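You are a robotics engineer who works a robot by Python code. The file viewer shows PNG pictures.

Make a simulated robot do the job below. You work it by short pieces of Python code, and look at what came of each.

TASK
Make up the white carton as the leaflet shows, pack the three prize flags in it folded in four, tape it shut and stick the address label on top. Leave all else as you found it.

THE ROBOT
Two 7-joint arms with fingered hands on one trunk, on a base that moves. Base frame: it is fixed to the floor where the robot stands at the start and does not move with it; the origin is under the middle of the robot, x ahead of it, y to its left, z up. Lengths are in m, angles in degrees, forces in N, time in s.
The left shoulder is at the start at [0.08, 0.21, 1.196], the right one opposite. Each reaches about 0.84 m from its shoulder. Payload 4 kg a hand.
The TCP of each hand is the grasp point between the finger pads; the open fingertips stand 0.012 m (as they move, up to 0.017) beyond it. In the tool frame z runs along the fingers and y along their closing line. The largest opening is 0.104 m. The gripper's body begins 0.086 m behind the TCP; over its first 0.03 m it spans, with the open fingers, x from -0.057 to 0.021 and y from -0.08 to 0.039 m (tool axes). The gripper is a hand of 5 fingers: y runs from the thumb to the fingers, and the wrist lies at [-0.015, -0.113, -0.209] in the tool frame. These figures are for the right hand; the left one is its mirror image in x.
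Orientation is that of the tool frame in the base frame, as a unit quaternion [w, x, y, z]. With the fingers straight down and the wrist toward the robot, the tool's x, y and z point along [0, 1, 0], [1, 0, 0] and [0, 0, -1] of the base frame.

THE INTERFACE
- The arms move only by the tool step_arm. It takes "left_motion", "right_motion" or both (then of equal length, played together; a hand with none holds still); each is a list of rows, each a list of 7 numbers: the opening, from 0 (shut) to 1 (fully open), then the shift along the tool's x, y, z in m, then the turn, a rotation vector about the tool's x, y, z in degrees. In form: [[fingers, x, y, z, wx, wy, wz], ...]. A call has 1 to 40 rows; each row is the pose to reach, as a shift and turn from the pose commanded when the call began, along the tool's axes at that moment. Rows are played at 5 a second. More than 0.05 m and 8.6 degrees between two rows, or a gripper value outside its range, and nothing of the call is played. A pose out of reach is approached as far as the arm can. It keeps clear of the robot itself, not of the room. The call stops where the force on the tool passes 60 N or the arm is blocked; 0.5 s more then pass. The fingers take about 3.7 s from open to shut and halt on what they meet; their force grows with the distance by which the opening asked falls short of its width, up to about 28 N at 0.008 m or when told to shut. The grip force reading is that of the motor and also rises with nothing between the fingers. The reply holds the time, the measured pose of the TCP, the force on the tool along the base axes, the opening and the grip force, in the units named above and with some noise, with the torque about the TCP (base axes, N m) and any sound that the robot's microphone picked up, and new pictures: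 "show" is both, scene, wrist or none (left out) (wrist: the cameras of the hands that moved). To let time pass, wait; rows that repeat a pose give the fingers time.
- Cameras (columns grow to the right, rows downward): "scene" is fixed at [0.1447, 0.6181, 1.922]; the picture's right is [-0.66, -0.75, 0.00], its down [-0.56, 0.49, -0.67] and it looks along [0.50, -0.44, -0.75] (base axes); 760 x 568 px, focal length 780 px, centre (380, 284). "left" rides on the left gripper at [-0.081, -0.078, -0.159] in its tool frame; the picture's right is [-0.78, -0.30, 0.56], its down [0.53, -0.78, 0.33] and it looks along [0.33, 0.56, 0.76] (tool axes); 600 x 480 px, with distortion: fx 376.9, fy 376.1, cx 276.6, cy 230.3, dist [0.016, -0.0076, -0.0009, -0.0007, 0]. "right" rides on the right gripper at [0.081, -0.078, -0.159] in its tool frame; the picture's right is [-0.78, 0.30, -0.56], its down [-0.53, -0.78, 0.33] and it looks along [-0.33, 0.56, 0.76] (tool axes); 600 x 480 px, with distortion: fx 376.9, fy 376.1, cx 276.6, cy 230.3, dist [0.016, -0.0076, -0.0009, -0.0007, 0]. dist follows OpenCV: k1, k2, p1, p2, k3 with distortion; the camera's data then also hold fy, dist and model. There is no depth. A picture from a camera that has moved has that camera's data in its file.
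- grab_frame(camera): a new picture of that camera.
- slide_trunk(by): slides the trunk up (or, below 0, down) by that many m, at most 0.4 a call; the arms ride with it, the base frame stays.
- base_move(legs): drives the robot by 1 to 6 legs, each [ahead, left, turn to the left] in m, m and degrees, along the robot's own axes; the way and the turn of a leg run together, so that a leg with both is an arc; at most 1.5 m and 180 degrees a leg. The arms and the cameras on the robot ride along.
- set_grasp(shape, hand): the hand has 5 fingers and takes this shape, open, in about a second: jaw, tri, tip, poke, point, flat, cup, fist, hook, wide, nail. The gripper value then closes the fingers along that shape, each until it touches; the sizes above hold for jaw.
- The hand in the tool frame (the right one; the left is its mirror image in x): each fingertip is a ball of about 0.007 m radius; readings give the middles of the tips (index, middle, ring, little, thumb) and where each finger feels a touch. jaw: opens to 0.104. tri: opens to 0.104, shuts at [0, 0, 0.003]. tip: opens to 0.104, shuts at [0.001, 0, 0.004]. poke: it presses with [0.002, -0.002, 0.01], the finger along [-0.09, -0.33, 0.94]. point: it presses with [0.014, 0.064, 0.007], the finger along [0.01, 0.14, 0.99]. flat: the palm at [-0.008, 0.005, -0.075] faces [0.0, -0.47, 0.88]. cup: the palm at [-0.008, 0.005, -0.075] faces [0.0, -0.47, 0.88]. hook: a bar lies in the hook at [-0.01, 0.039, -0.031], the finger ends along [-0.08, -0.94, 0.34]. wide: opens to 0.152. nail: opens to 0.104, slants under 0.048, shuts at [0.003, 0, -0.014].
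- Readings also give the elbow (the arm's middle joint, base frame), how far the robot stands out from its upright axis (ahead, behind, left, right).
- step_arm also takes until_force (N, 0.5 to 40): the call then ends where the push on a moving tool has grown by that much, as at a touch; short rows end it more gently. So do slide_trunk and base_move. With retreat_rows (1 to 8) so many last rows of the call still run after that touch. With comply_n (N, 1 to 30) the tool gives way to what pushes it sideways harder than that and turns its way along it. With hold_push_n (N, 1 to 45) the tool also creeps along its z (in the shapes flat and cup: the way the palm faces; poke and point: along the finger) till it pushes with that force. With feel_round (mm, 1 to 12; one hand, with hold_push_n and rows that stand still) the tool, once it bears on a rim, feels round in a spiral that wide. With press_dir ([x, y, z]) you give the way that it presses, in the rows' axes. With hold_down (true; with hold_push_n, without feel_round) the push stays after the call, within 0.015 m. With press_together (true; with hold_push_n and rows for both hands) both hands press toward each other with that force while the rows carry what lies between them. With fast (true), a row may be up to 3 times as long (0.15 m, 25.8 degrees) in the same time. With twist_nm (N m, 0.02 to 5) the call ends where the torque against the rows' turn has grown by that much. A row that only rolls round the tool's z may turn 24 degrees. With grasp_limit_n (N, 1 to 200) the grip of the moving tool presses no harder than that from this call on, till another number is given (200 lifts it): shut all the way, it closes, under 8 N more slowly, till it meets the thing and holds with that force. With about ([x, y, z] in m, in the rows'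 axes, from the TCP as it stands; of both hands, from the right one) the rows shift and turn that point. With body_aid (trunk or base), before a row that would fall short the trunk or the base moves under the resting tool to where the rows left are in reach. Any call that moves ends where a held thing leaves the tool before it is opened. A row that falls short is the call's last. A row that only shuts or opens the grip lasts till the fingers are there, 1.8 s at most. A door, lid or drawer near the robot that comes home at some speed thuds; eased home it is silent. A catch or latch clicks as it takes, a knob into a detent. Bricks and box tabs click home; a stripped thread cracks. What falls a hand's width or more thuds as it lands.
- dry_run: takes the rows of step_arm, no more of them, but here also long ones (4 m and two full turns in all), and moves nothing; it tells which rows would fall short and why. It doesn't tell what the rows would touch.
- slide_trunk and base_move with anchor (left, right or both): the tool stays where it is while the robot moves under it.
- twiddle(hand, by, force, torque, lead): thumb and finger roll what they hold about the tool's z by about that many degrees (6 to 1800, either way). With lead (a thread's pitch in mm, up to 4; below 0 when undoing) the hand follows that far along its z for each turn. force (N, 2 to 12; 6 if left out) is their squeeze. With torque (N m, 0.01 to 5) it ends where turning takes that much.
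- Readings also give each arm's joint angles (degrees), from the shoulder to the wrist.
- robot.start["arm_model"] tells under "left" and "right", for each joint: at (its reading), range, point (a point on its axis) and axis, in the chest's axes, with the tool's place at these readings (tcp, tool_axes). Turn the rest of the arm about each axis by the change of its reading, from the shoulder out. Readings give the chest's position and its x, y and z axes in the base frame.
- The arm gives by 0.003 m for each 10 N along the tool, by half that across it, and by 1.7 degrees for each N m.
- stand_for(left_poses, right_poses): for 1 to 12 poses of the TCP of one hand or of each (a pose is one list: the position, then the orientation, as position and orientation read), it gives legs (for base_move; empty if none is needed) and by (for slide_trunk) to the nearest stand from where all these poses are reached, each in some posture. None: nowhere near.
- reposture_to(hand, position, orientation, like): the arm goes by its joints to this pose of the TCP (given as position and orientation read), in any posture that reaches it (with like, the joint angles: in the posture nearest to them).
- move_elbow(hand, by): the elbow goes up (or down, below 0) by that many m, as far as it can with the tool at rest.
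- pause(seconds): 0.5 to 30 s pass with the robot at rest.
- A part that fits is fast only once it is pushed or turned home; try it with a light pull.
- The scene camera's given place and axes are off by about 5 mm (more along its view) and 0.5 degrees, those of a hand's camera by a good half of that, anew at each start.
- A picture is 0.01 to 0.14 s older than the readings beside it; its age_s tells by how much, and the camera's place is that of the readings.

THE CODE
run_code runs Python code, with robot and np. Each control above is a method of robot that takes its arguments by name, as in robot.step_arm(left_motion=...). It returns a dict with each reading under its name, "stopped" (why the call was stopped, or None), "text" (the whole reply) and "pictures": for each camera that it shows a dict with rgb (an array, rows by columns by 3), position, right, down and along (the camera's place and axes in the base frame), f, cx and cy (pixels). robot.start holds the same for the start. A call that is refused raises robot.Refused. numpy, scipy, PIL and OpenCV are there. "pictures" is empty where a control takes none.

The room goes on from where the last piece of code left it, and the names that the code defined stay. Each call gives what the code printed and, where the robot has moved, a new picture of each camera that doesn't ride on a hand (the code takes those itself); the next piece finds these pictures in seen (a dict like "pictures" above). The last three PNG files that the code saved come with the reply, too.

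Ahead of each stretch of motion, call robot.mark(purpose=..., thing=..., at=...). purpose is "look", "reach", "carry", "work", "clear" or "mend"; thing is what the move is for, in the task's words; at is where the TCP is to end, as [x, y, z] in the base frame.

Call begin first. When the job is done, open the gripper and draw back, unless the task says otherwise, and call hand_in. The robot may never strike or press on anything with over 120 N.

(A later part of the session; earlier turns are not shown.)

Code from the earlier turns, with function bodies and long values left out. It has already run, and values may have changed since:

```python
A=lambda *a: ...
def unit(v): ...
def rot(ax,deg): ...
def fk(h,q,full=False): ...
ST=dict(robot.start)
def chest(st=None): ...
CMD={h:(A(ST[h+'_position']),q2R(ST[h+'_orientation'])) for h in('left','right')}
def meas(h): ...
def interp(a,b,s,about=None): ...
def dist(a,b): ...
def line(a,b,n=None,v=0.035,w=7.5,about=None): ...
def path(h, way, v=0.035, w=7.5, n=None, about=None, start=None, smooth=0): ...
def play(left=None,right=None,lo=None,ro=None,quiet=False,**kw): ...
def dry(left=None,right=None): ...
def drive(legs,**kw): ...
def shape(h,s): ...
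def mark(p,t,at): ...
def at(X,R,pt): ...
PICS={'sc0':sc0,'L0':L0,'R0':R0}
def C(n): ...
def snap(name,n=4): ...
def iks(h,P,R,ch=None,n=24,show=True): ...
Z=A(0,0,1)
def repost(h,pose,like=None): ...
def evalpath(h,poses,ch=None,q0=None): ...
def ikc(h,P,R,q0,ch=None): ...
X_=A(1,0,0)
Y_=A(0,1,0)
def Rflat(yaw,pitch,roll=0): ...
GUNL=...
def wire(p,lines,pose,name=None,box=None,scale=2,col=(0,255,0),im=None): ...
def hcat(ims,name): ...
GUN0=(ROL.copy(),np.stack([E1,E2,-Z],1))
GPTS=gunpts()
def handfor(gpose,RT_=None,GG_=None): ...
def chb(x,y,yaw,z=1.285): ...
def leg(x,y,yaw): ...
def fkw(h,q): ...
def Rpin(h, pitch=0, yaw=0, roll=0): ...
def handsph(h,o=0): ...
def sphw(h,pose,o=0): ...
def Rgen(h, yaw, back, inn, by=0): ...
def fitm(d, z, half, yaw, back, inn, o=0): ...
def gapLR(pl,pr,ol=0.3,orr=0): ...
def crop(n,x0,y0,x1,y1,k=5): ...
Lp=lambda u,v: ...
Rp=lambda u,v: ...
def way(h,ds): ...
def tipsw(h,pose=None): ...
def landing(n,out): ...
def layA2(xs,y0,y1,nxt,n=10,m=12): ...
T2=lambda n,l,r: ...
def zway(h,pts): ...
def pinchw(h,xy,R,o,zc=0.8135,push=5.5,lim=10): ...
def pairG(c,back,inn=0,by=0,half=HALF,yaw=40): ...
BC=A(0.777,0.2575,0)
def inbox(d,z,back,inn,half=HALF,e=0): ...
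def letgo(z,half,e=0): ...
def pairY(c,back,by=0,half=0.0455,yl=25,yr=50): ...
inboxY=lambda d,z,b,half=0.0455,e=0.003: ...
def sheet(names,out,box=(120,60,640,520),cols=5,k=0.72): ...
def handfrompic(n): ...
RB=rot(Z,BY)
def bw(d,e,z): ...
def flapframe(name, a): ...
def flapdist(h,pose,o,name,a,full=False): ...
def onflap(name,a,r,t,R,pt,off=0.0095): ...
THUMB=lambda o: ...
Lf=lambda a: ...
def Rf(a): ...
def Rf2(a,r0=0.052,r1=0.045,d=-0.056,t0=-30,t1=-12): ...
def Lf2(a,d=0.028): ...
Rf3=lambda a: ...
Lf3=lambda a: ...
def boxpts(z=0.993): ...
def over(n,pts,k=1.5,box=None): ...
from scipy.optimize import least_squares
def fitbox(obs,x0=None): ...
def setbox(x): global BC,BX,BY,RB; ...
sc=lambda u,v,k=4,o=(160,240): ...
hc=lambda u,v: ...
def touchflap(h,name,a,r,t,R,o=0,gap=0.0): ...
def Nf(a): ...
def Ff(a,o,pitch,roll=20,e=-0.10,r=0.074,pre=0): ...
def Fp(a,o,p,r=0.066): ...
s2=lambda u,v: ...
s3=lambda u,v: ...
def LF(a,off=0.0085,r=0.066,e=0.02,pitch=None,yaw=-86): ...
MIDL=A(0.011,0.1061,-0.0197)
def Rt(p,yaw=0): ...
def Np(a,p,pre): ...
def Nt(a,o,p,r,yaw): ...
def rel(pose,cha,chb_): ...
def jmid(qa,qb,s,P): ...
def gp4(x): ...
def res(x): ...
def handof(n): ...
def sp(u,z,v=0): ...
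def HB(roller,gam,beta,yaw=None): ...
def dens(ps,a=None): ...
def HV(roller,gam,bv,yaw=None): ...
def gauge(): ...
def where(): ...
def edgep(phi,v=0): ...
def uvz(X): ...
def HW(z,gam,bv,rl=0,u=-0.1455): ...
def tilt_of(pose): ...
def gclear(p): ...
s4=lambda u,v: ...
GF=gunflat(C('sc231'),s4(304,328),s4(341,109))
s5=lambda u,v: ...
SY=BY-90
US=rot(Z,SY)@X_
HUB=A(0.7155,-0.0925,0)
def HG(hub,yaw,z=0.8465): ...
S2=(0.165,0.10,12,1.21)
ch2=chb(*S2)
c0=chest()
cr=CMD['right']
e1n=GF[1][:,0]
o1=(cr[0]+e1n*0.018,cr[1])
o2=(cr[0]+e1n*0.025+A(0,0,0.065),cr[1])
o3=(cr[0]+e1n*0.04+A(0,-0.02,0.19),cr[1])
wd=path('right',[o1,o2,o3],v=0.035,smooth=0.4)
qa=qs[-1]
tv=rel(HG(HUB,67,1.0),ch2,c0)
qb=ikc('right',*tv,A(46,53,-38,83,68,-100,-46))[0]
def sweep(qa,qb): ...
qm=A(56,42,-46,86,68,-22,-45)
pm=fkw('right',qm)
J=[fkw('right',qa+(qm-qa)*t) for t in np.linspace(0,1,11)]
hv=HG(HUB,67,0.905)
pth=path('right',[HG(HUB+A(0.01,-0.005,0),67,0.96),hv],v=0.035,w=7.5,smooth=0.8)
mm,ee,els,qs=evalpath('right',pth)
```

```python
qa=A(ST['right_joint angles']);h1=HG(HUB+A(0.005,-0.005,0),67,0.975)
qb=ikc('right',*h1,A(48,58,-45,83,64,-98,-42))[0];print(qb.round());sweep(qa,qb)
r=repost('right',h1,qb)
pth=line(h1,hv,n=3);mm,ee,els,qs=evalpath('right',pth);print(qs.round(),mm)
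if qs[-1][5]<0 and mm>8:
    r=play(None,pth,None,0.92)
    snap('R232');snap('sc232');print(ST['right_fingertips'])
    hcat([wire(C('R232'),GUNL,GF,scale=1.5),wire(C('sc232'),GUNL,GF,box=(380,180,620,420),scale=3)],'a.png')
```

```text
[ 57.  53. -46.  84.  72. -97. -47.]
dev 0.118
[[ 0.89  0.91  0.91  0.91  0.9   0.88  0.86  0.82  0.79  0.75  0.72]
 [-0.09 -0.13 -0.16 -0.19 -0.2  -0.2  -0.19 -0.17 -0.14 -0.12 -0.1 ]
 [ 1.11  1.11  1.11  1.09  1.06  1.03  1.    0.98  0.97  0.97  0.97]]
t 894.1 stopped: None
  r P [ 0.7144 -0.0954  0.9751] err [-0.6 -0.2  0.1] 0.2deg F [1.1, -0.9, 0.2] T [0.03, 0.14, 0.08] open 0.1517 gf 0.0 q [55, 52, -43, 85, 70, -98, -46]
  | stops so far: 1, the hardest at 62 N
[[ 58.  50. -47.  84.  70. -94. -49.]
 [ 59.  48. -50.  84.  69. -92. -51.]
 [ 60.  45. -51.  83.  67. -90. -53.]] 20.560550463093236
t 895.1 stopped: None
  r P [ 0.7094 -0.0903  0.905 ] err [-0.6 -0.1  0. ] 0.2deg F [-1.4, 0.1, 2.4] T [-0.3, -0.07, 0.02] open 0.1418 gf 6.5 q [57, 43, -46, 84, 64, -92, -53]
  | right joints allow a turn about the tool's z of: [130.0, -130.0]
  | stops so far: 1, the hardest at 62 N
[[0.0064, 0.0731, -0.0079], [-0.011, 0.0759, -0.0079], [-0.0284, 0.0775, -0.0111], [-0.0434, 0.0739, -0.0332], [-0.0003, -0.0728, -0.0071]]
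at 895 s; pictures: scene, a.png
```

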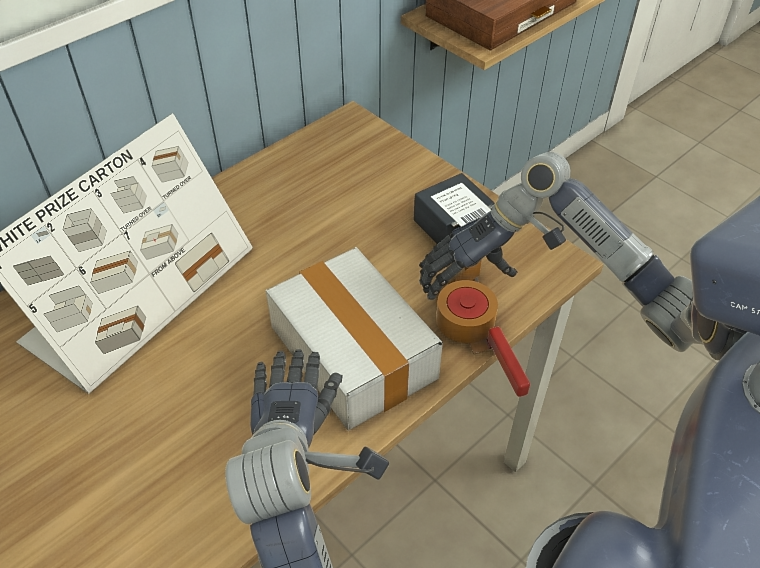

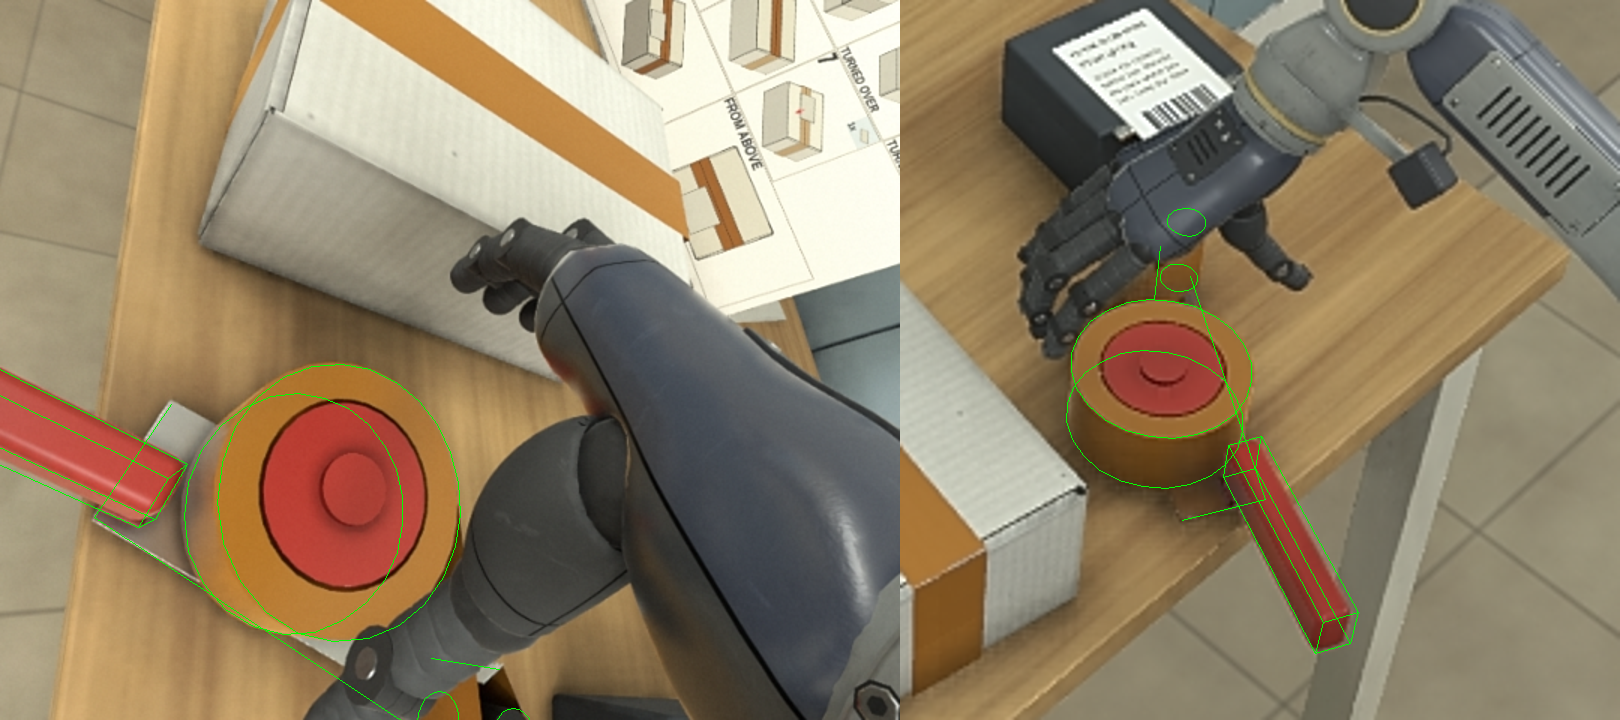

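```python
ZG=0.841;g=HG(HUB,67,ZG)
mark('reach','tape gun',g[0])
r=play(None,line(hv,g,v=0.025)+[g],None,[0.9,0.88,0.86,0.0],grasp_limit_n=200)
print(ST['right_touch'])
if sum(t is not None for t in ST['right_touch'])>=3:
    yw=SY+90;g2=HG(sp(-0.04,0,-0.189),yw,ZG+0.006)
    mark('carry','tape gun',HG((1.2255,-0.178),29,ZG)[0])
    r=play(None,[(g[0]+A(0,0,0.006),g[1])]+line((g[0]+A(0,0,0.006),g[1]),g2,n=4),None,0.0)
    snap('R233');snap('sc233')
    P,R=meas('right');GH=(g[1].T@(GF[0]-g[0]),g[1].T@GF[1]);gn=(P+R@GH[0],R@GH[1])
    hcat([wire(C('R233'),GUNL,gn,scale=1.5),wire(C('sc233'),GUNL,gn,box=(380,180,620,420),scale=3)],'a.png')
```

```text
t 898.6 stopped: None
  r P [ 0.7091 -0.0917  0.8435] err [-0.9 -1.5  2.5] 0.3deg F [-0.3, -1.7, 6.5] T [-0.33, 0.34, 0.15] open 0.0977 gf 28.0 q [58, 37, -49, 78, 61, -86, -60]
  | right_touch: [[0.0058, 0.0516, -0.0108], [-0.0113, 0.0515, 0.0034], [-0.0259, 0.0473, -0.0001], -, [0.0011, -0.0526, -0.0098]]
  | right joints allow a turn about the tool's z of: [150.0, -130.0]
  | stops so far: 1, the hardest at 62 N
[[0.0058, 0.0516, -0.0108], [-0.0113, 0.0515, 0.0034], [-0.0259, 0.0473, -0.0001], None, [0.0011, -0.0526, -0.0098]]
t 900.2 stopped: None
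  r P [ 0.7273 -0.0743  0.8471] err [ 0.2 -0.1  0.1] 0.2deg F [-0.1, 0.0, -3.3] T [-0.26, -0.07, -0.01] open 0.0971 gf 27.7 q [50, 45, -49, 67, 68, -89, -73]
  | right_touch: [[0.0059, 0.052, -0.0088], [-0.0103, 0.0516, 0.0039], [-0.0263, 0.0475, 0.0007], -, [0.0009, -0.0521, -0.0092]]
  | right joints allow a turn about the tool's z of: [260.0, -110.0]
  | stops so far: 1, the hardest at 62 N
at 900 s; pictures: scene, a.png
```

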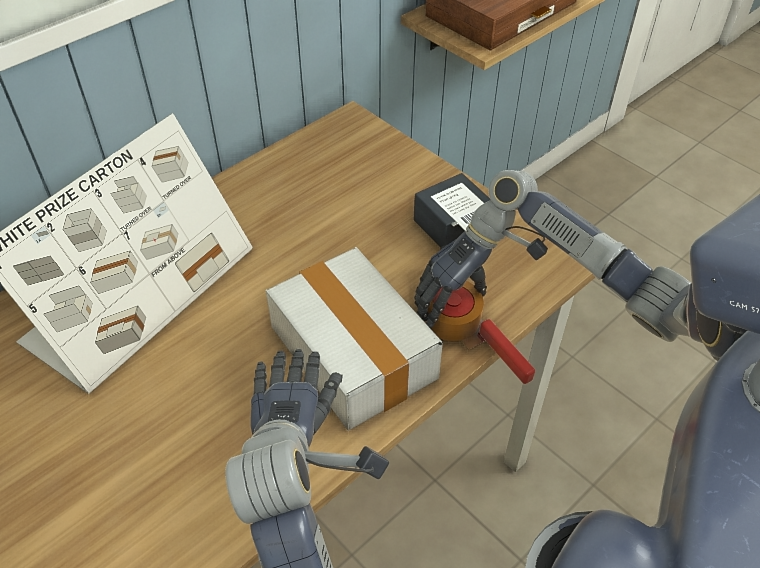

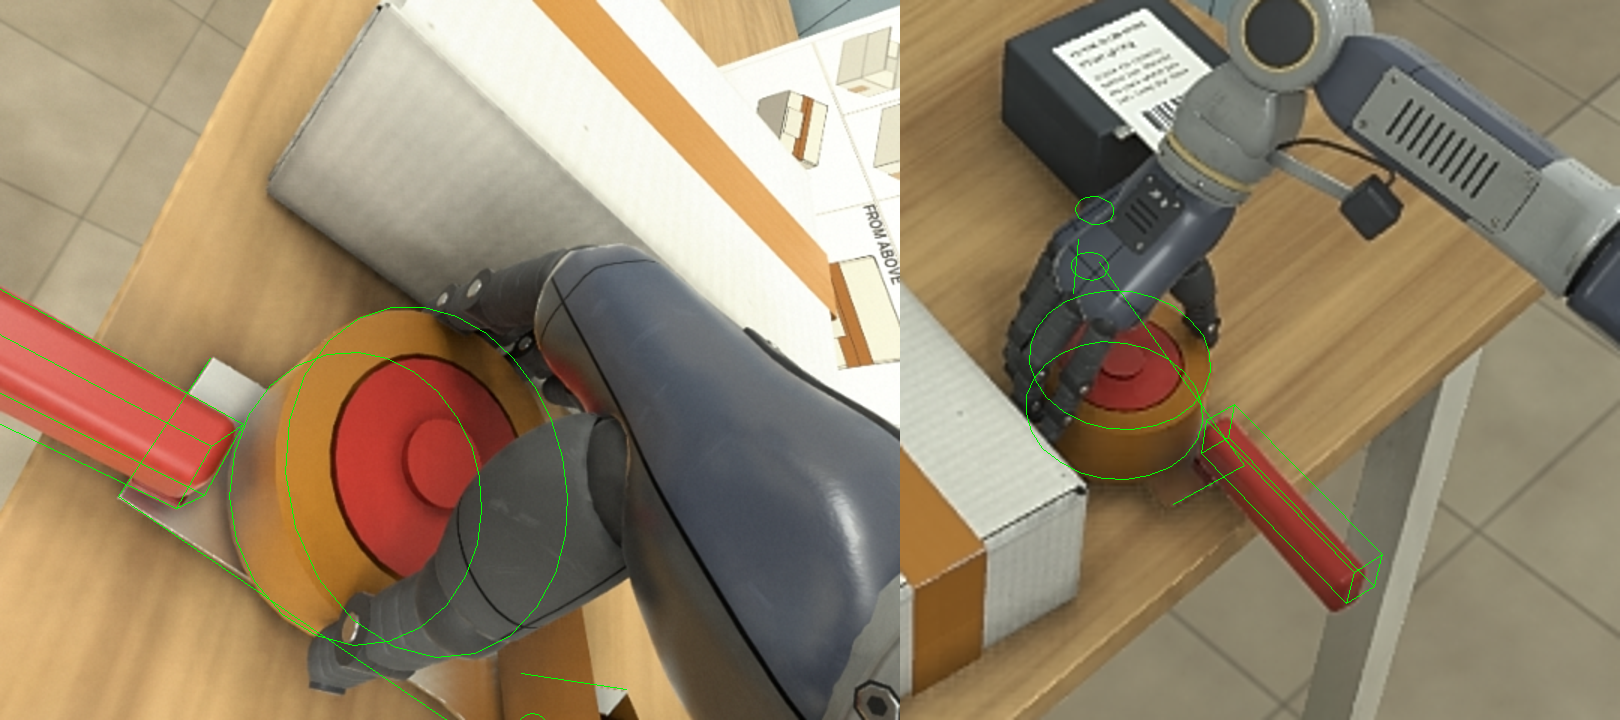

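```python
print(ST['right_elbow'],ST['left_elbow'])
x0,y0,h0=ST['robot x, y, heading'];dv_=US*0.33
r=drive([leg(x0+dv_[0],y0+dv_[1],h0)])
snap('R234');snap('sc234');print(ST['right_touch'],uvz(meas('right')[0]))
P,R=meas('right');gn=(P+R@GH[0],R@GH[1])
hcat([wire(C('R234'),GUNL,gn,scale=1.5),wire(C('sc234'),GUNL,gn,box=(250,80,490,320),scale=3)],'a.png')
fin=handfor(GUN0,*GH);print(fin[0],np.degrees(np.arctan2(fin[1][1,1],fin[1][0,1])))
```

```text
[0.434, -0.231, 0.992] [0.275, 0.54, 1.021]
t 903.0 stopped: None
  l P [0.9211 0.314  1.0498] err [0. 0. 0.] 0.0deg F [-0.4, -2.5, 0.2] T [0.2, -0.27, 0.18] open 0.096 gf 0.0 q [55, 53, -51, 109, 75, -84, -17]
  r P [ 1.0582 -0.1111  0.8463] err [0. 0. 0.] 0.0deg F [-1.2, -0.1, -1.9] T [-0.28, 0.01, 0.01] open 0.0977 gf 28.4 q [50, 45, -49, 67, 68, -89, -73]
  | right_touch: [[0.0049, 0.0517, -0.0087], [-0.0113, 0.052, 0.005], [-0.0258, 0.0486, 0.0011], -, [0.0001, -0.0534, -0.0095]]
  | stops so far: 1, the hardest at 62 N
[0.4952, 0.0584, 12.3] [0.4973, 0.059, 1.2116]
[[0.0049, 0.0517, -0.0087], [-0.0113, 0.052, 0.005], [-0.0258, 0.0486, 0.0011], None, [0.0001, -0.0534, -0.0095]] [ 0.2871 -0.1842  0.8463]
[ 1.223  -0.1719  0.841 ] 29.10956434808072
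at 903 s; pictures: scene, a.png
```

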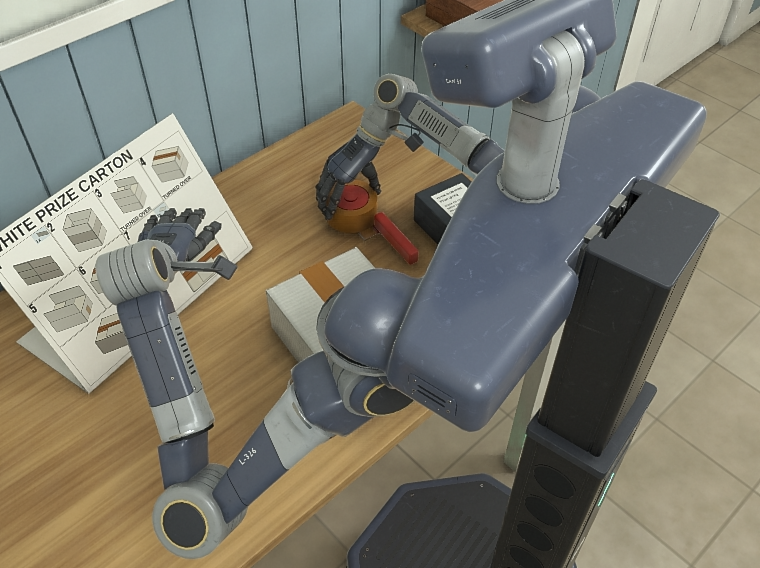

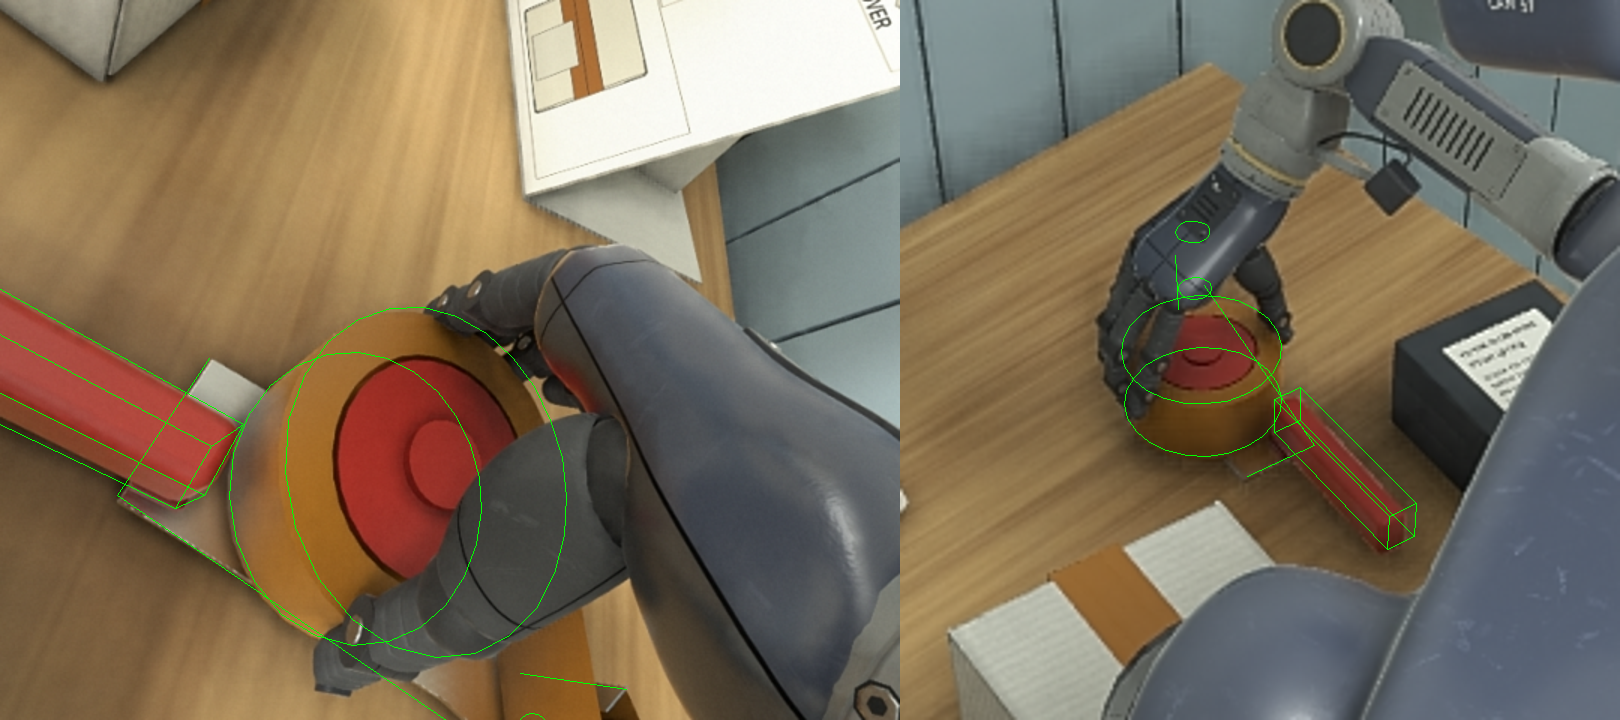

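```python
cr=CMD['right'];f1=(A(fin[0][0],fin[0][1],0.848),fin[1]);f0=(A(fin[0][0],fin[0][1],0.842),fin[1])
pth=line(cr,f1,v=0.022,w=6.5)
def cl2(p):
    X=p[0]+(GH[0]+GPTS@GH[1].T)@p[1].T;L=(X-BC)@RB;return np.linalg.norm(np.maximum(np.abs(L[:,:2])-A(0.092,0.133),0),axis=1).min().round(3),np.linalg.norm(X[:,:2]-A(0.973,-0.204),axis=1).min().round(3)
print([cl2(p) for p in pth])
up=(f0[0]+A(-0.004,0,0.06),fin[1])
d_=dry(None,pth+[f0]+line(f0,up))
if 'every row' in d_['text']:
    r=play(None,pth+[f0,f0],None,[0]*(len(pth)+1)+[0.93])
    mark('clear','tape gun',up[0])
    r=play(None,line(f0,up,n=3),None,0.93)
    snap('R235');snap('sc235')
    first=[k for k in PICS if k.startswith('sc')][0];print(first)
    hcat([wire(C('R235'),GUNL,GUN0,scale=1.2),wire(C('sc235'),GUNL,GUN0,box=(270,90,420,240),scale=3.8),wire(C('sc22'),GUNL,GUN0,box=(270,90,420,240),scale=3.8)],'a.png')
```

```text
[(np.float64(0.096), np.float64(0.068)), (np.float64(0.082), np.float64(0.076)), (np.float64(0.073), np.float64(0.086)), (np.float64(0.075), np.float64(0.099)), (np.float64(0.089), np.float64(0.114)), (np.float64(0.105), np.float64(0.132)), (np.float64(0.127), np.float64(0.152)), (np.float64(0.154), np.float64(0.173)), (np.float64(0.185), np.float64(0.195))]
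every row is in reach
right fingertips at the last pose, as now bent (base frame): [[1.268, -0.137, 0.901], [1.273, -0.154, 0.898], [1.278, -0.171, 0.903], [1.283, -0.185, 0.918], [1.166, -0.202, 0.902]]
t 906.4 stopped: None
  r P [ 1.2228 -0.172   0.8424] err [-0.2 -0.1  0.4] 0.2deg F [-0.9, 0.6, 2.3] T [-0.34, 0.09, -0.04] open 0.1418 gf 0.0 q [38, 57, -41, 41, 54, -58, -35]
  | right joints allow a turn about the tool's z of: [110.0, -30.0]
  | stops so far: 1, the hardest at 62 N
t 907.4 stopped: None
  r P [ 1.2183 -0.1719  0.9028] err [-0.7 -0.   0.8] 0.2deg F [-0.9, -0.2, -0.7] T [-0.17, -0.08, -0.16] open 0.1421 gf 0.1 q [40, 59, -40, 49, 52, -66, -29]
  | right joints allow a turn about the tool's z of: [120.0, -30.0]
  | stops so far: 1, the hardest at 62 N
sc0
at 907 s; pictures: scene, a.png
```

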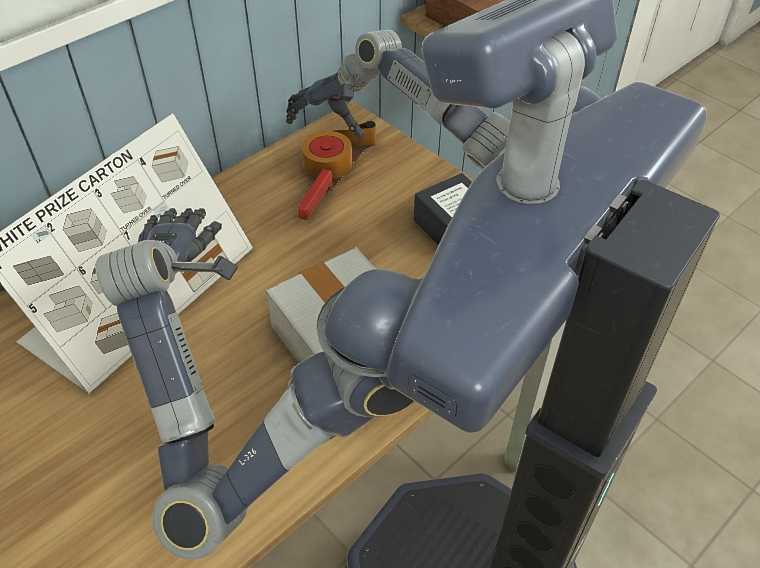

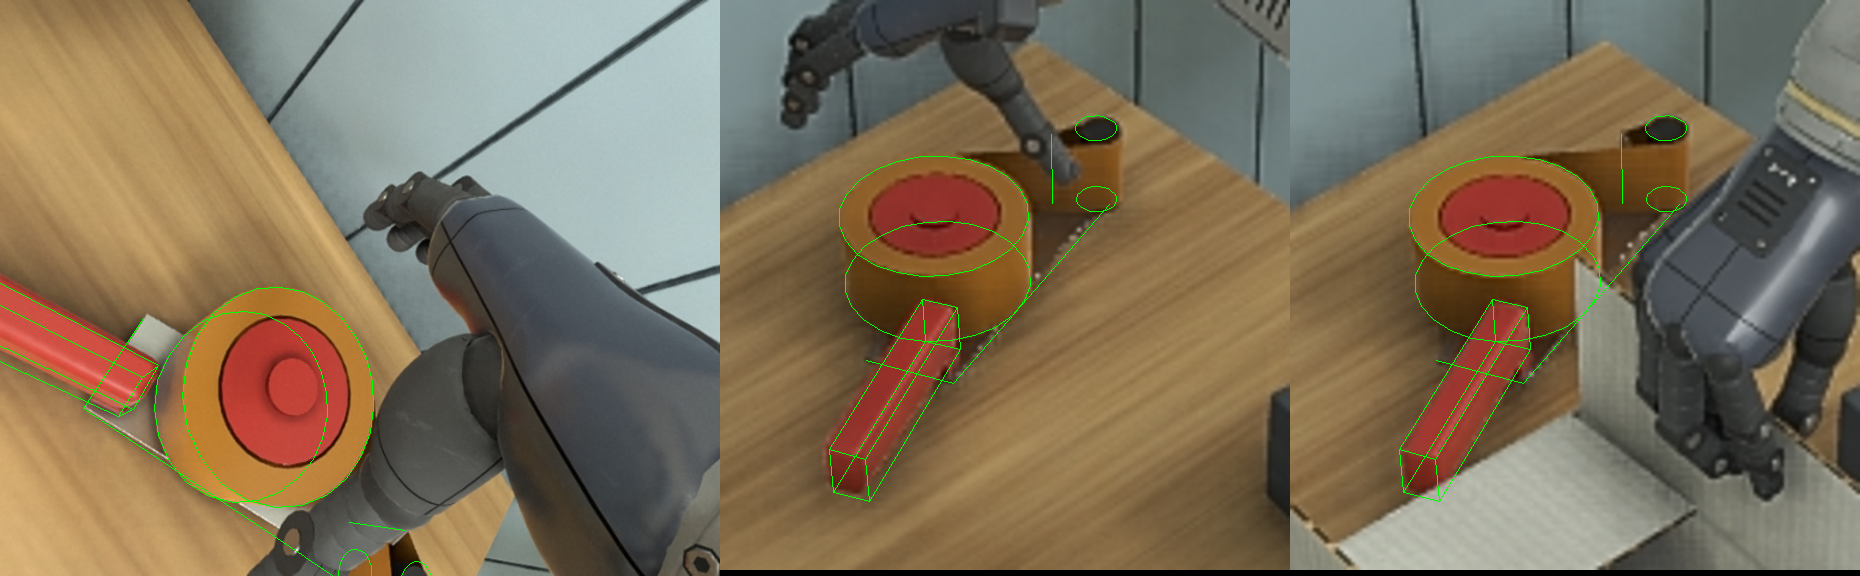

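```python
hcat([crop('R209',40,50,400,260,3),crop('R211',280,0,420,190,4)],'a.png')
hcat([crop('L214',330,0,480,100,1),crop('L215',160,30,270,130,6),crop('R227',210,380,300,480,6),crop('sc231',405,165,505,255,6)],'b.png')
hcat([crop('L207',70,20,190,140,6),crop('R68',20,300,180,480,4)],'c.png')
```

```text
at 907 s; pictures: a.png, b.png, c.png
```

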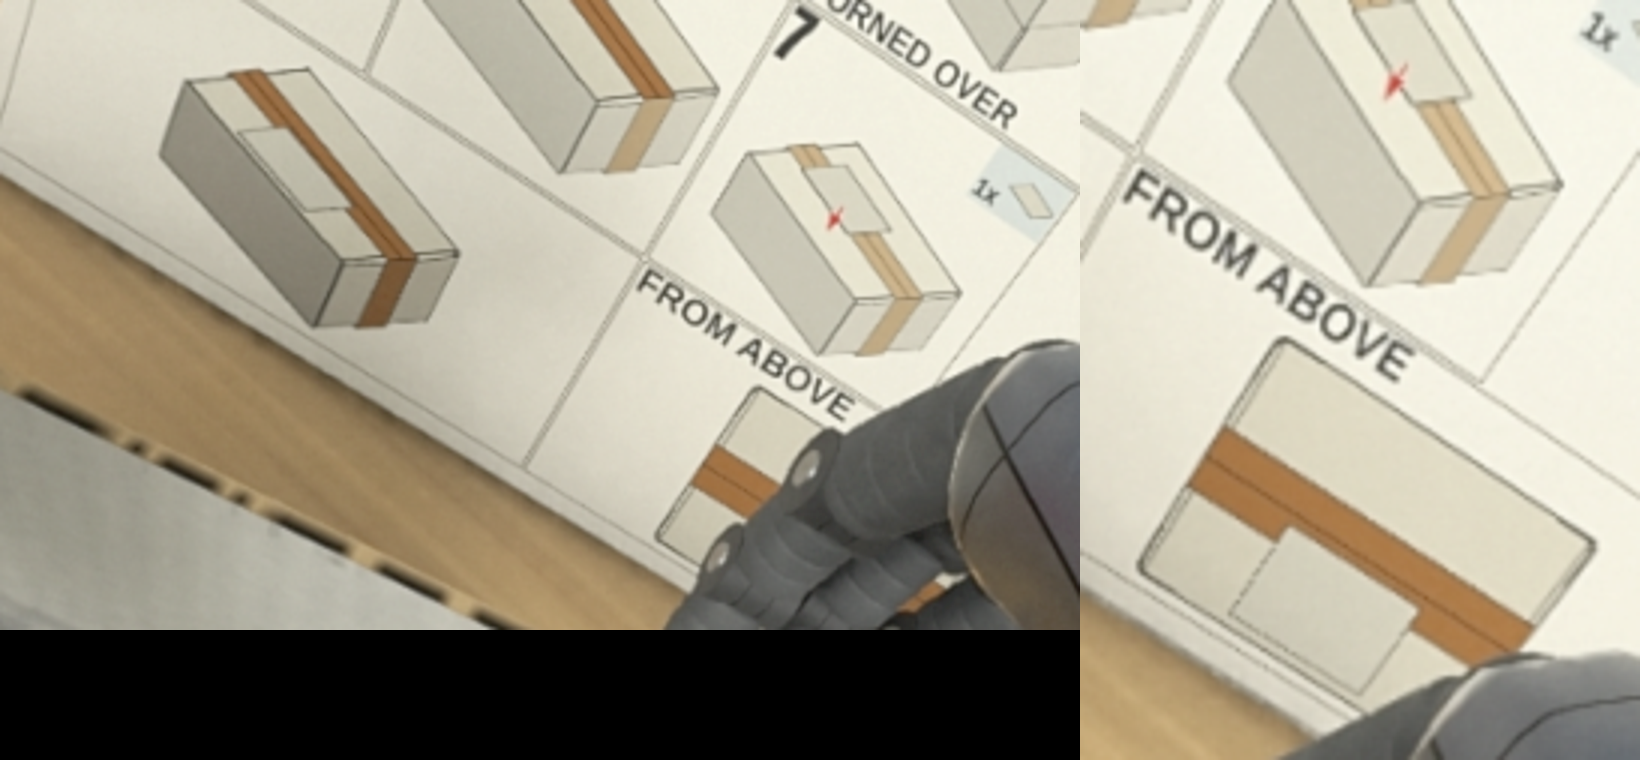

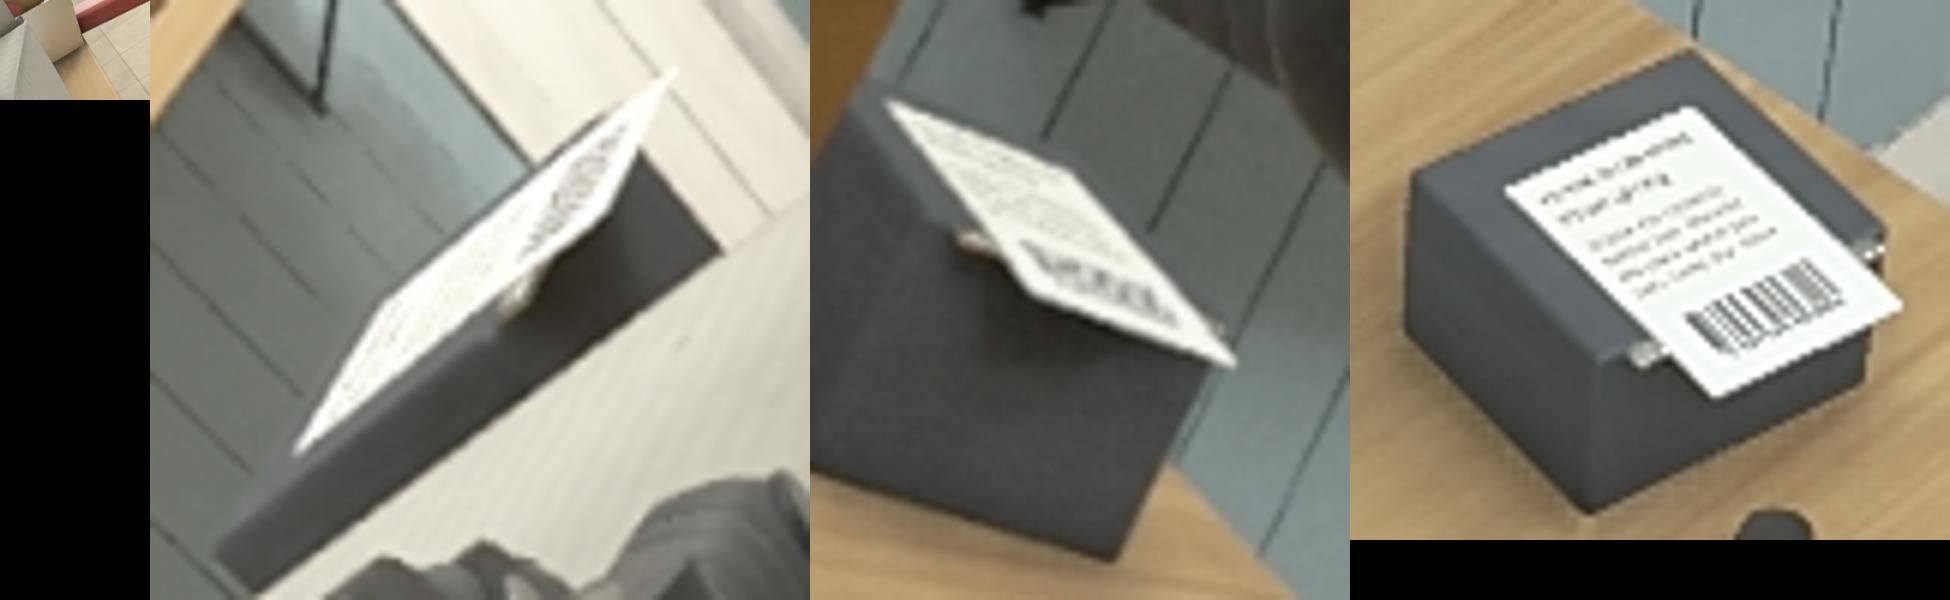

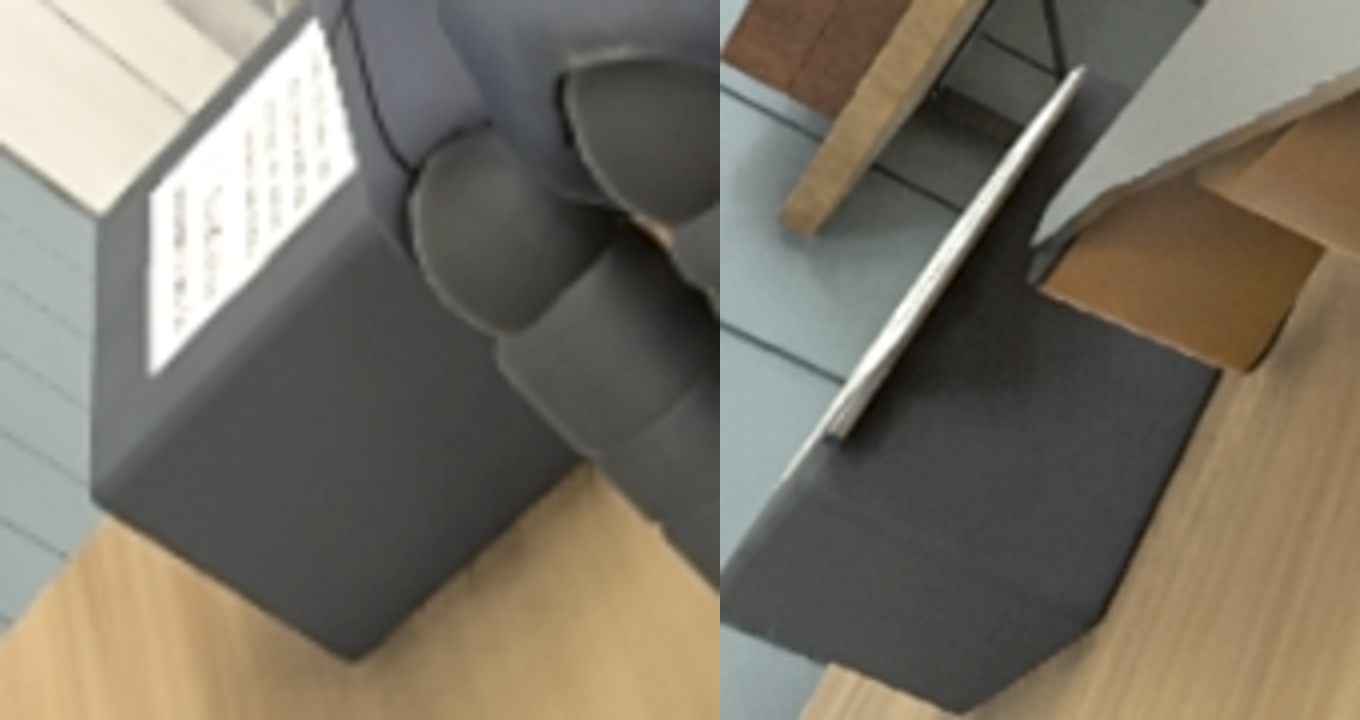

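```python
LC=A(0.8829,-0.2495,0.874);LY=-8.3;LU=rot(Z,LY)@X_;LV=rot(Z,LY)@Y_
def LP(pitch=25,inn=0.013,dz=0,back=0):
    R=Rpin('right',90-pitch,LY);return LC+LU*(-0.0565+inn-back)+Z*dz+LV*0.003,R
def boxd(W,rr,c,R,hs): return (np.linalg.norm(np.maximum(np.abs((W-c)@R)-hs,0),axis=1)-rr)
def clear_all(p,o):
    W,rr=sphw('right',p,o)
    t=boxd(W,rr,A(1.0,0,0.78),rot(Z,1.5),A(0.369,1,0.02));d=boxd(W,rr,A(0.912,-0.2545,0.836),rot(Z,-7.5),A(0.054,0.058,0.036));b=boxd(W,rr,BC+Z*0.853,RB,A(0.092,0.132,0.054))
    return 'table %.3f(%d) disp %.3f(%d) box %.3f(%d)'%(t.min(),t.argmin(),d.min(),d.argmin(),b.min(),b.argmin())
for pt in(22,25,28): print(pt,clear_all(LP(pt),0),'|',clear_all(LP(pt),0.25))
for pt,h in((12,0.02),(16,0.02),(20,0.02),(20,0.025),(25,0.025)):
    p=(sp(-0.0435,0.907+h,-0.044),Rpin('right',90-pt,SY));print(pt,h,clear_all(p,0),'|',clear_all(p,0.1))
S4=(0.20,0.11,-7,1.21);ch4=chb(*S4);c0=chest()
st=rel(CMD['right'],c0,ch4);print(st[0])
pre=LP(26,back=0.05,dz=0.012)
pth=path('right',[(A(0.79,-0.29,0.915),interp(st,pre,0.55)[1]),pre],start=st,v=0.03,w=7,smooth=0.8)+line(pre,LP(25),n=3)
pl2=(sp(-0.0435,0.93,-0.044),Rpin('right',72,SY))
pth2=path('right',[LP(25,back=0.05,dz=0.04),(pl2[0]+A(-0.01,-0.05,0.07),pl2[1]),pl2],start=LP(25))
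mm,ee,els,qs=evalpath('right',pth+pth2,ch4)
for p,q in list(zip(pth+pth2,qs,))[::2]: print(p[0],q.round(),clear_all(p,0.3))
q,e,a,el=ikc('left',*at(sp(0.045,0.92,-0.047),Rflat(-80,15),MIDL),A(ST['left_joint angles']),ch4);print(q.round(),e,el)
```

```text
22 table 0.007(37) disp 0.007(0) box 0.139(38) | table 0.007(37) disp 0.011(0) box 0.139(38)
25 table 0.019(37) disp 0.007(0) box 0.139(38) | table 0.019(37) disp 0.010(0) box 0.139(38)
28 table 0.030(37) disp 0.006(0) box 0.139(38) | table 0.030(37) disp 0.009(0) box 0.139(38)
12 0.02 table 0.066(34) disp 0.256(21) box -0.016(31) | table 0.066(34) disp 0.256(21) box -0.016(31)
16 0.02 table 0.077(34) disp 0.256(21) box -0.016(31) | table 0.077(34) disp 0.256(21) box -0.016(31)
20 0.02 table 0.088(34) disp 0.256(21) box -0.013(31) | table 0.088(34) disp 0.256(21) box -0.014(31)
20 0.025 table 0.092(34) disp 0.257(21) box -0.008(31) | table 0.092(34) disp 0.257(21) box -0.009(30)
25 0.025 table 0.105(33) disp 0.257(21) box -0.001(30) | table 0.103(29) disp 0.257(21) box -0.004(29)
[ 0.8119 -0.3453  0.9025]
[ 0.8079 -0.3352  0.9047] [ 44.  54. -41.  58.  51. -62. -28.] table 0.091(28) disp 0.037(0) box 0.306(38)
[ 0.8    -0.3151  0.9093] [ 49.  41. -40.  73.  46. -52. -27.] table 0.091(28) disp 0.043(0) box 0.275(38)
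[ 0.7922 -0.2949  0.9135] [ 52.  28. -40.  82.  46. -39. -31.] table 0.090(28) disp 0.056(7) box 0.241(38)
[ 0.7903 -0.271   0.9053] [ 55.  18. -43.  83.  59. -21. -49.] table 0.078(28) disp 0.057(7) box 0.197(38)
[ 0.7906 -0.2457  0.8924] [  36.    9.  -23.   78.  127.  -16. -124.] table 0.060(29) disp 0.056(7) box 0.156(38)
[ 0.8073 -0.2354  0.882 ] [   9.   10.    4.   68.  153.  -26. -153.] table 0.046(29) disp 0.040(0) box 0.138(38)
[ 0.8403 -0.2403  0.874 ] [  -3.   18.   21.   57.  145.  -31. -152.] table 0.019(37) disp 0.012(0) box 0.139(38)
[ 0.7906 -0.2321  0.9143] [  -6.    7.   21.   77.  141.  -22. -142.] table 0.077(29) disp 0.072(28) box 0.138(38)
[ 0.7779 -0.1718  0.9349] [ -56.    3.   61.   85.  164.  -17. -166.] table 0.097(29) disp 0.097(28) box 0.087(38)
[ 0.7652 -0.1115  0.9554] [ -93.   20.  104.   90.  134.  -22. -153.] table 0.114(37) disp 0.138(28) box 0.056(38)
[ 0.7525 -0.0511  0.976 ] [ -95.   38.  112.   93.  117.  -31. -152.] table 0.132(37) disp 0.191(14) box 0.065(30)
[0.7398 0.0092 0.9966] [ -94.   58.  120.   94.  105.  -44. -158.] table 0.149(37) disp 0.247(21) box 0.049(30)
[0.7439 0.0506 0.9563] [ -87.   63.  128.   82.  103.  -57. -168.] table 0.111(34) disp 0.254(21) box 0.008(30)
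[ 29.  52. -51.  56.  84. -72. -68.] 1.3856197667842578e-05 [0.5144 0.4115 1.0176]
at 907 s; pictures: none, as the robot has not moved
```

```python
def fkw2(h,q,ch):
    p,r=fk(h,q);return ch[0]+ch[1]@p,ch[1]@r
def jpath(h,qa,qb,Pf,N,ch):
    out=[];qq=[]
    for s in np.linspace(0,1,N+1)[1:]:
        q0=qa+(qb-qa)*s
        f=lambda x:np.r_[(fkw2(h,np.r_[x,q0[4:]],ch)[0]-Pf(s))*100,(x-q0[:4])*0.01]
        q=np.r_[least_squares(f,q0[:4]).x,q0[4:]];qq.append(q);out.append(fkw2(h,q,ch))
    return out,np.array(qq)
for S4 in((0.20,0.11,-7,1.21),(0.19,0.10,-12,1.21),(0.17,0.08,-8,1.21)):
    ch4=chb(*S4);st=rel(CMD['right'],c0,ch4);qa=A(ST['right_joint angles'])
    pre=LP(26,back=0.06,dz=0.015)
    qb=ikc('right',*pre,A(30,12,-30,75,-10,20,10),ch4)[0]
    pth,qq=jpath('right',qa,qb,lambda s:st[0]+(pre[0]-st[0])*s+A(-0.02,0,0.025)*np.sin(np.pi*s),10,ch4)
    ap=line(pre,LP(25),n=3);pl2=(sp(-0.0435,0.94,-0.044),Rpin('right',64,SY))
    pth2=path('right',[LP(25,back=0.05,dz=0.04),(pl2[0]+A(-0.01,-0.05,0.07),pl2[1]),pl2],start=LP(25))
    mm,ee,els,qs=evalpath('right',pth+ap+pth2,ch4);print(S4,st[0],qb.round(),mm,max(dist(a,b)[1] for a,b in zip([st]+pth[:-1],pth)))
    print(qs.round()[::2].astype(int).T)
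    print(ikc('left',*at(sp(0.045,0.92,-0.047),Rflat(-80,15),MIDL),A(ST['left_joint angles']),ch4)[0].round())
```

```text
(0.2, 0.11, -7, 1.21) [ 0.8119 -0.3453  0.9025] [ 39.   6. -30.  75. -21.  23.  24.] 46.35111168836529 13.122604687866094
[[ 47  50  45  38  50  45  33  49  42  44  46  32  20]
 [ 48  27  13   6   6  11  20   9   2  -2  -3   6  13]
 [-41 -37 -32 -28 -42 -40 -34 -43 -41 -52 -66 -72 -72]
 [ 67  85  91  88  80  70  57  77  87  94  99 101  90]
 [ 45  31  16   7  -8  -5   6 -12   1  44  76  93  91]
 [-58 -40 -22  -4  14  24  28  19  13  12  20  40  53]
 [-25 -14  -4   1  14  12   5  19   0 -47 -82 -96 -86]]
[ 29.  52. -51.  56.  84. -72. -68.]
(0.19, 0.1, -12, 1.21) [ 0.7599 -0.4065  0.9025] [ 27.  11. -29.  70.  -4.  22.  10.] 48.850304345548885 12.539236663475615
[[ 46  48  43  34  36  31  22  35  19   4  -4 -13 -18]
 [ 48  28  16  10  10  16  25  14   8   5   6   9  13]
 [-41 -37 -34 -29 -38 -38 -34 -40 -29 -23 -26 -30 -34]
 [ 66  83  88  85  76  64  51  72  82  89  93  94  83]
 [ 47  36  24  15   9  11  17   8  25  62  83  93  86]
 [-58 -40 -22  -5  13  24  30  19  14  17  26  38  47]
 [-26 -17  -9  -5   0   0  -3   1 -22 -62 -85 -96 -85]]
[ 37.  51. -51.  58.  83. -74. -69.]
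(0.17, 0.08, -8, 1.21) [ 0.7739 -0.3858  0.9025] [ 25.  10. -24.  70.   1.  21.   3.] 48.69418954625291 12.622424507861732
[[ 46  49  44  34  33  28  21  31  14   0  -9 -17 -22]
 [ 48  29  16  10  10  16  24  13   8   6   7  11  15]
 [-40 -37 -34 -27 -32 -33 -30 -33 -22 -18 -21 -24 -28]
 [ 65  83  88  85  76  64  51  72  81  87  91  92  80]
 [ 47  37  26  16  12  13  19  11  33  66  84  92  86]
 [-58 -40 -22  -5  13  24  29  19  15  19  29  40  48]
 [-27 -19 -11  -6  -5  -4  -6  -4 -31 -66 -86 -96 -85]]
[ 29.  57. -47.  45.  86. -75. -75.]
at 907 s; pictures: none, as the robot has not moved
```

```python
S4=(0.19,0.10,-10,1.21)
mark('reach','address label',LP(25)[0])
r=drive([leg(*S4[:3])])
shape('right','jaw')
ch=chest();st=CMD['right'];qa=A(ST['right_joint angles']);pre=LP(26,back=0.055,dz=0.008)
qb=ikc('right',*pre,A(27,11,-29,70,-4,22,10))[0]
pth,qq=jpath('right',qa,qb,lambda s:st[0]+(pre[0]-st[0])*s+A(-0.025,0,0.03)*np.sin(np.pi*s),16,ch);pth[-1]=pre
oo=np.round(np.clip(np.linspace(0.95,0.2,16),0.3,1),2)
for p,o in list(zip(pth,oo))[::3]: print(p[0],clear_all(p,o+0.05))
print(max(dist(a,b)[1] for a,b in zip([st]+pth[:-1],pth)),evalpath('right',pth)[3][-1].round())
r=play(None,pth,None,list(oo))
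snap('R236');snap('sc236')
LCN=np.array([LC+LU*a+LV*b for a in(-0.0565,0.0565) for b in(-0.038,0.038)])
hcat([over('R236',LCN,1.6),over('sc236',LCN,4,(400,150,600,340))],'a.png')
```

```text
t 910.0 stopped: None
  l P [0.6794 0.1769 1.0502] err [0. 0. 0.] 0.0deg F [0.1, -3.6, 0.9] T [0.44, -0.01, 0.16] open 0.096 gf 0.0 q [55, 53, -51, 109, 75, -84, -17]
  r P [ 0.774  -0.3855  0.9022] err [0. 0. 0.] 0.0deg F [-1.5, -0.1, 0.3] T [-0.22, -0.03, 0.0] open 0.1421 gf 0.1 q [40, 59, -40, 48, 52, -66, -29]
  | stops so far: 1, the hardest at 62 N
[0.1845, 0.1014, -10.3] [0.191, 0.0991, 1.2114]
right jaw [[0.0056, 0.0588, 0.003], [-0.0116, 0.0603, 0.0023], [-0.0274, 0.0631, -0.0008], [-0.0434, 0.0589, -0.021], [0.0014, -0.0609, 0.0013]] None
[ 0.7699 -0.3759  0.9068] table 0.088(28) disp 0.068(0) box 0.336(38)
[ 0.7594 -0.3472  0.9183] table 0.083(28) disp 0.082(0) box 0.287(38)
[ 0.7548 -0.3185  0.9228] table 0.083(28) disp 0.091(0) box 0.238(38)
[ 0.7584 -0.2898  0.9173] table 0.079(28) disp 0.089(0) box 0.191(38)
[ 0.7698 -0.261   0.9024] table 0.068(29) disp 0.077(0) box 0.154(38)
[ 0.7859 -0.2323  0.882 ] table 0.044(29) disp 0.059(0) box 0.139(38)
8.401546676859317 [ 38.  12. -41.  68.   5.  23.   3.]
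t 915.6 stopped: None
  r P [ 0.7867 -0.2322  0.8826] err [0.8 0.1 0.6] 0.4deg F [-2.8, -3.9, 0.6] T [-0.3, 0.15, 0.43] open 0.0319 gf 0.1 q [36, 12, -38, 68, 3, 23, 3]
  | right joints allow a turn about the tool's z of: [300.0, -290.0]
  | stops so far: 1, the hardest at 62 N
at 916 s; pictures: scene, a.png
```

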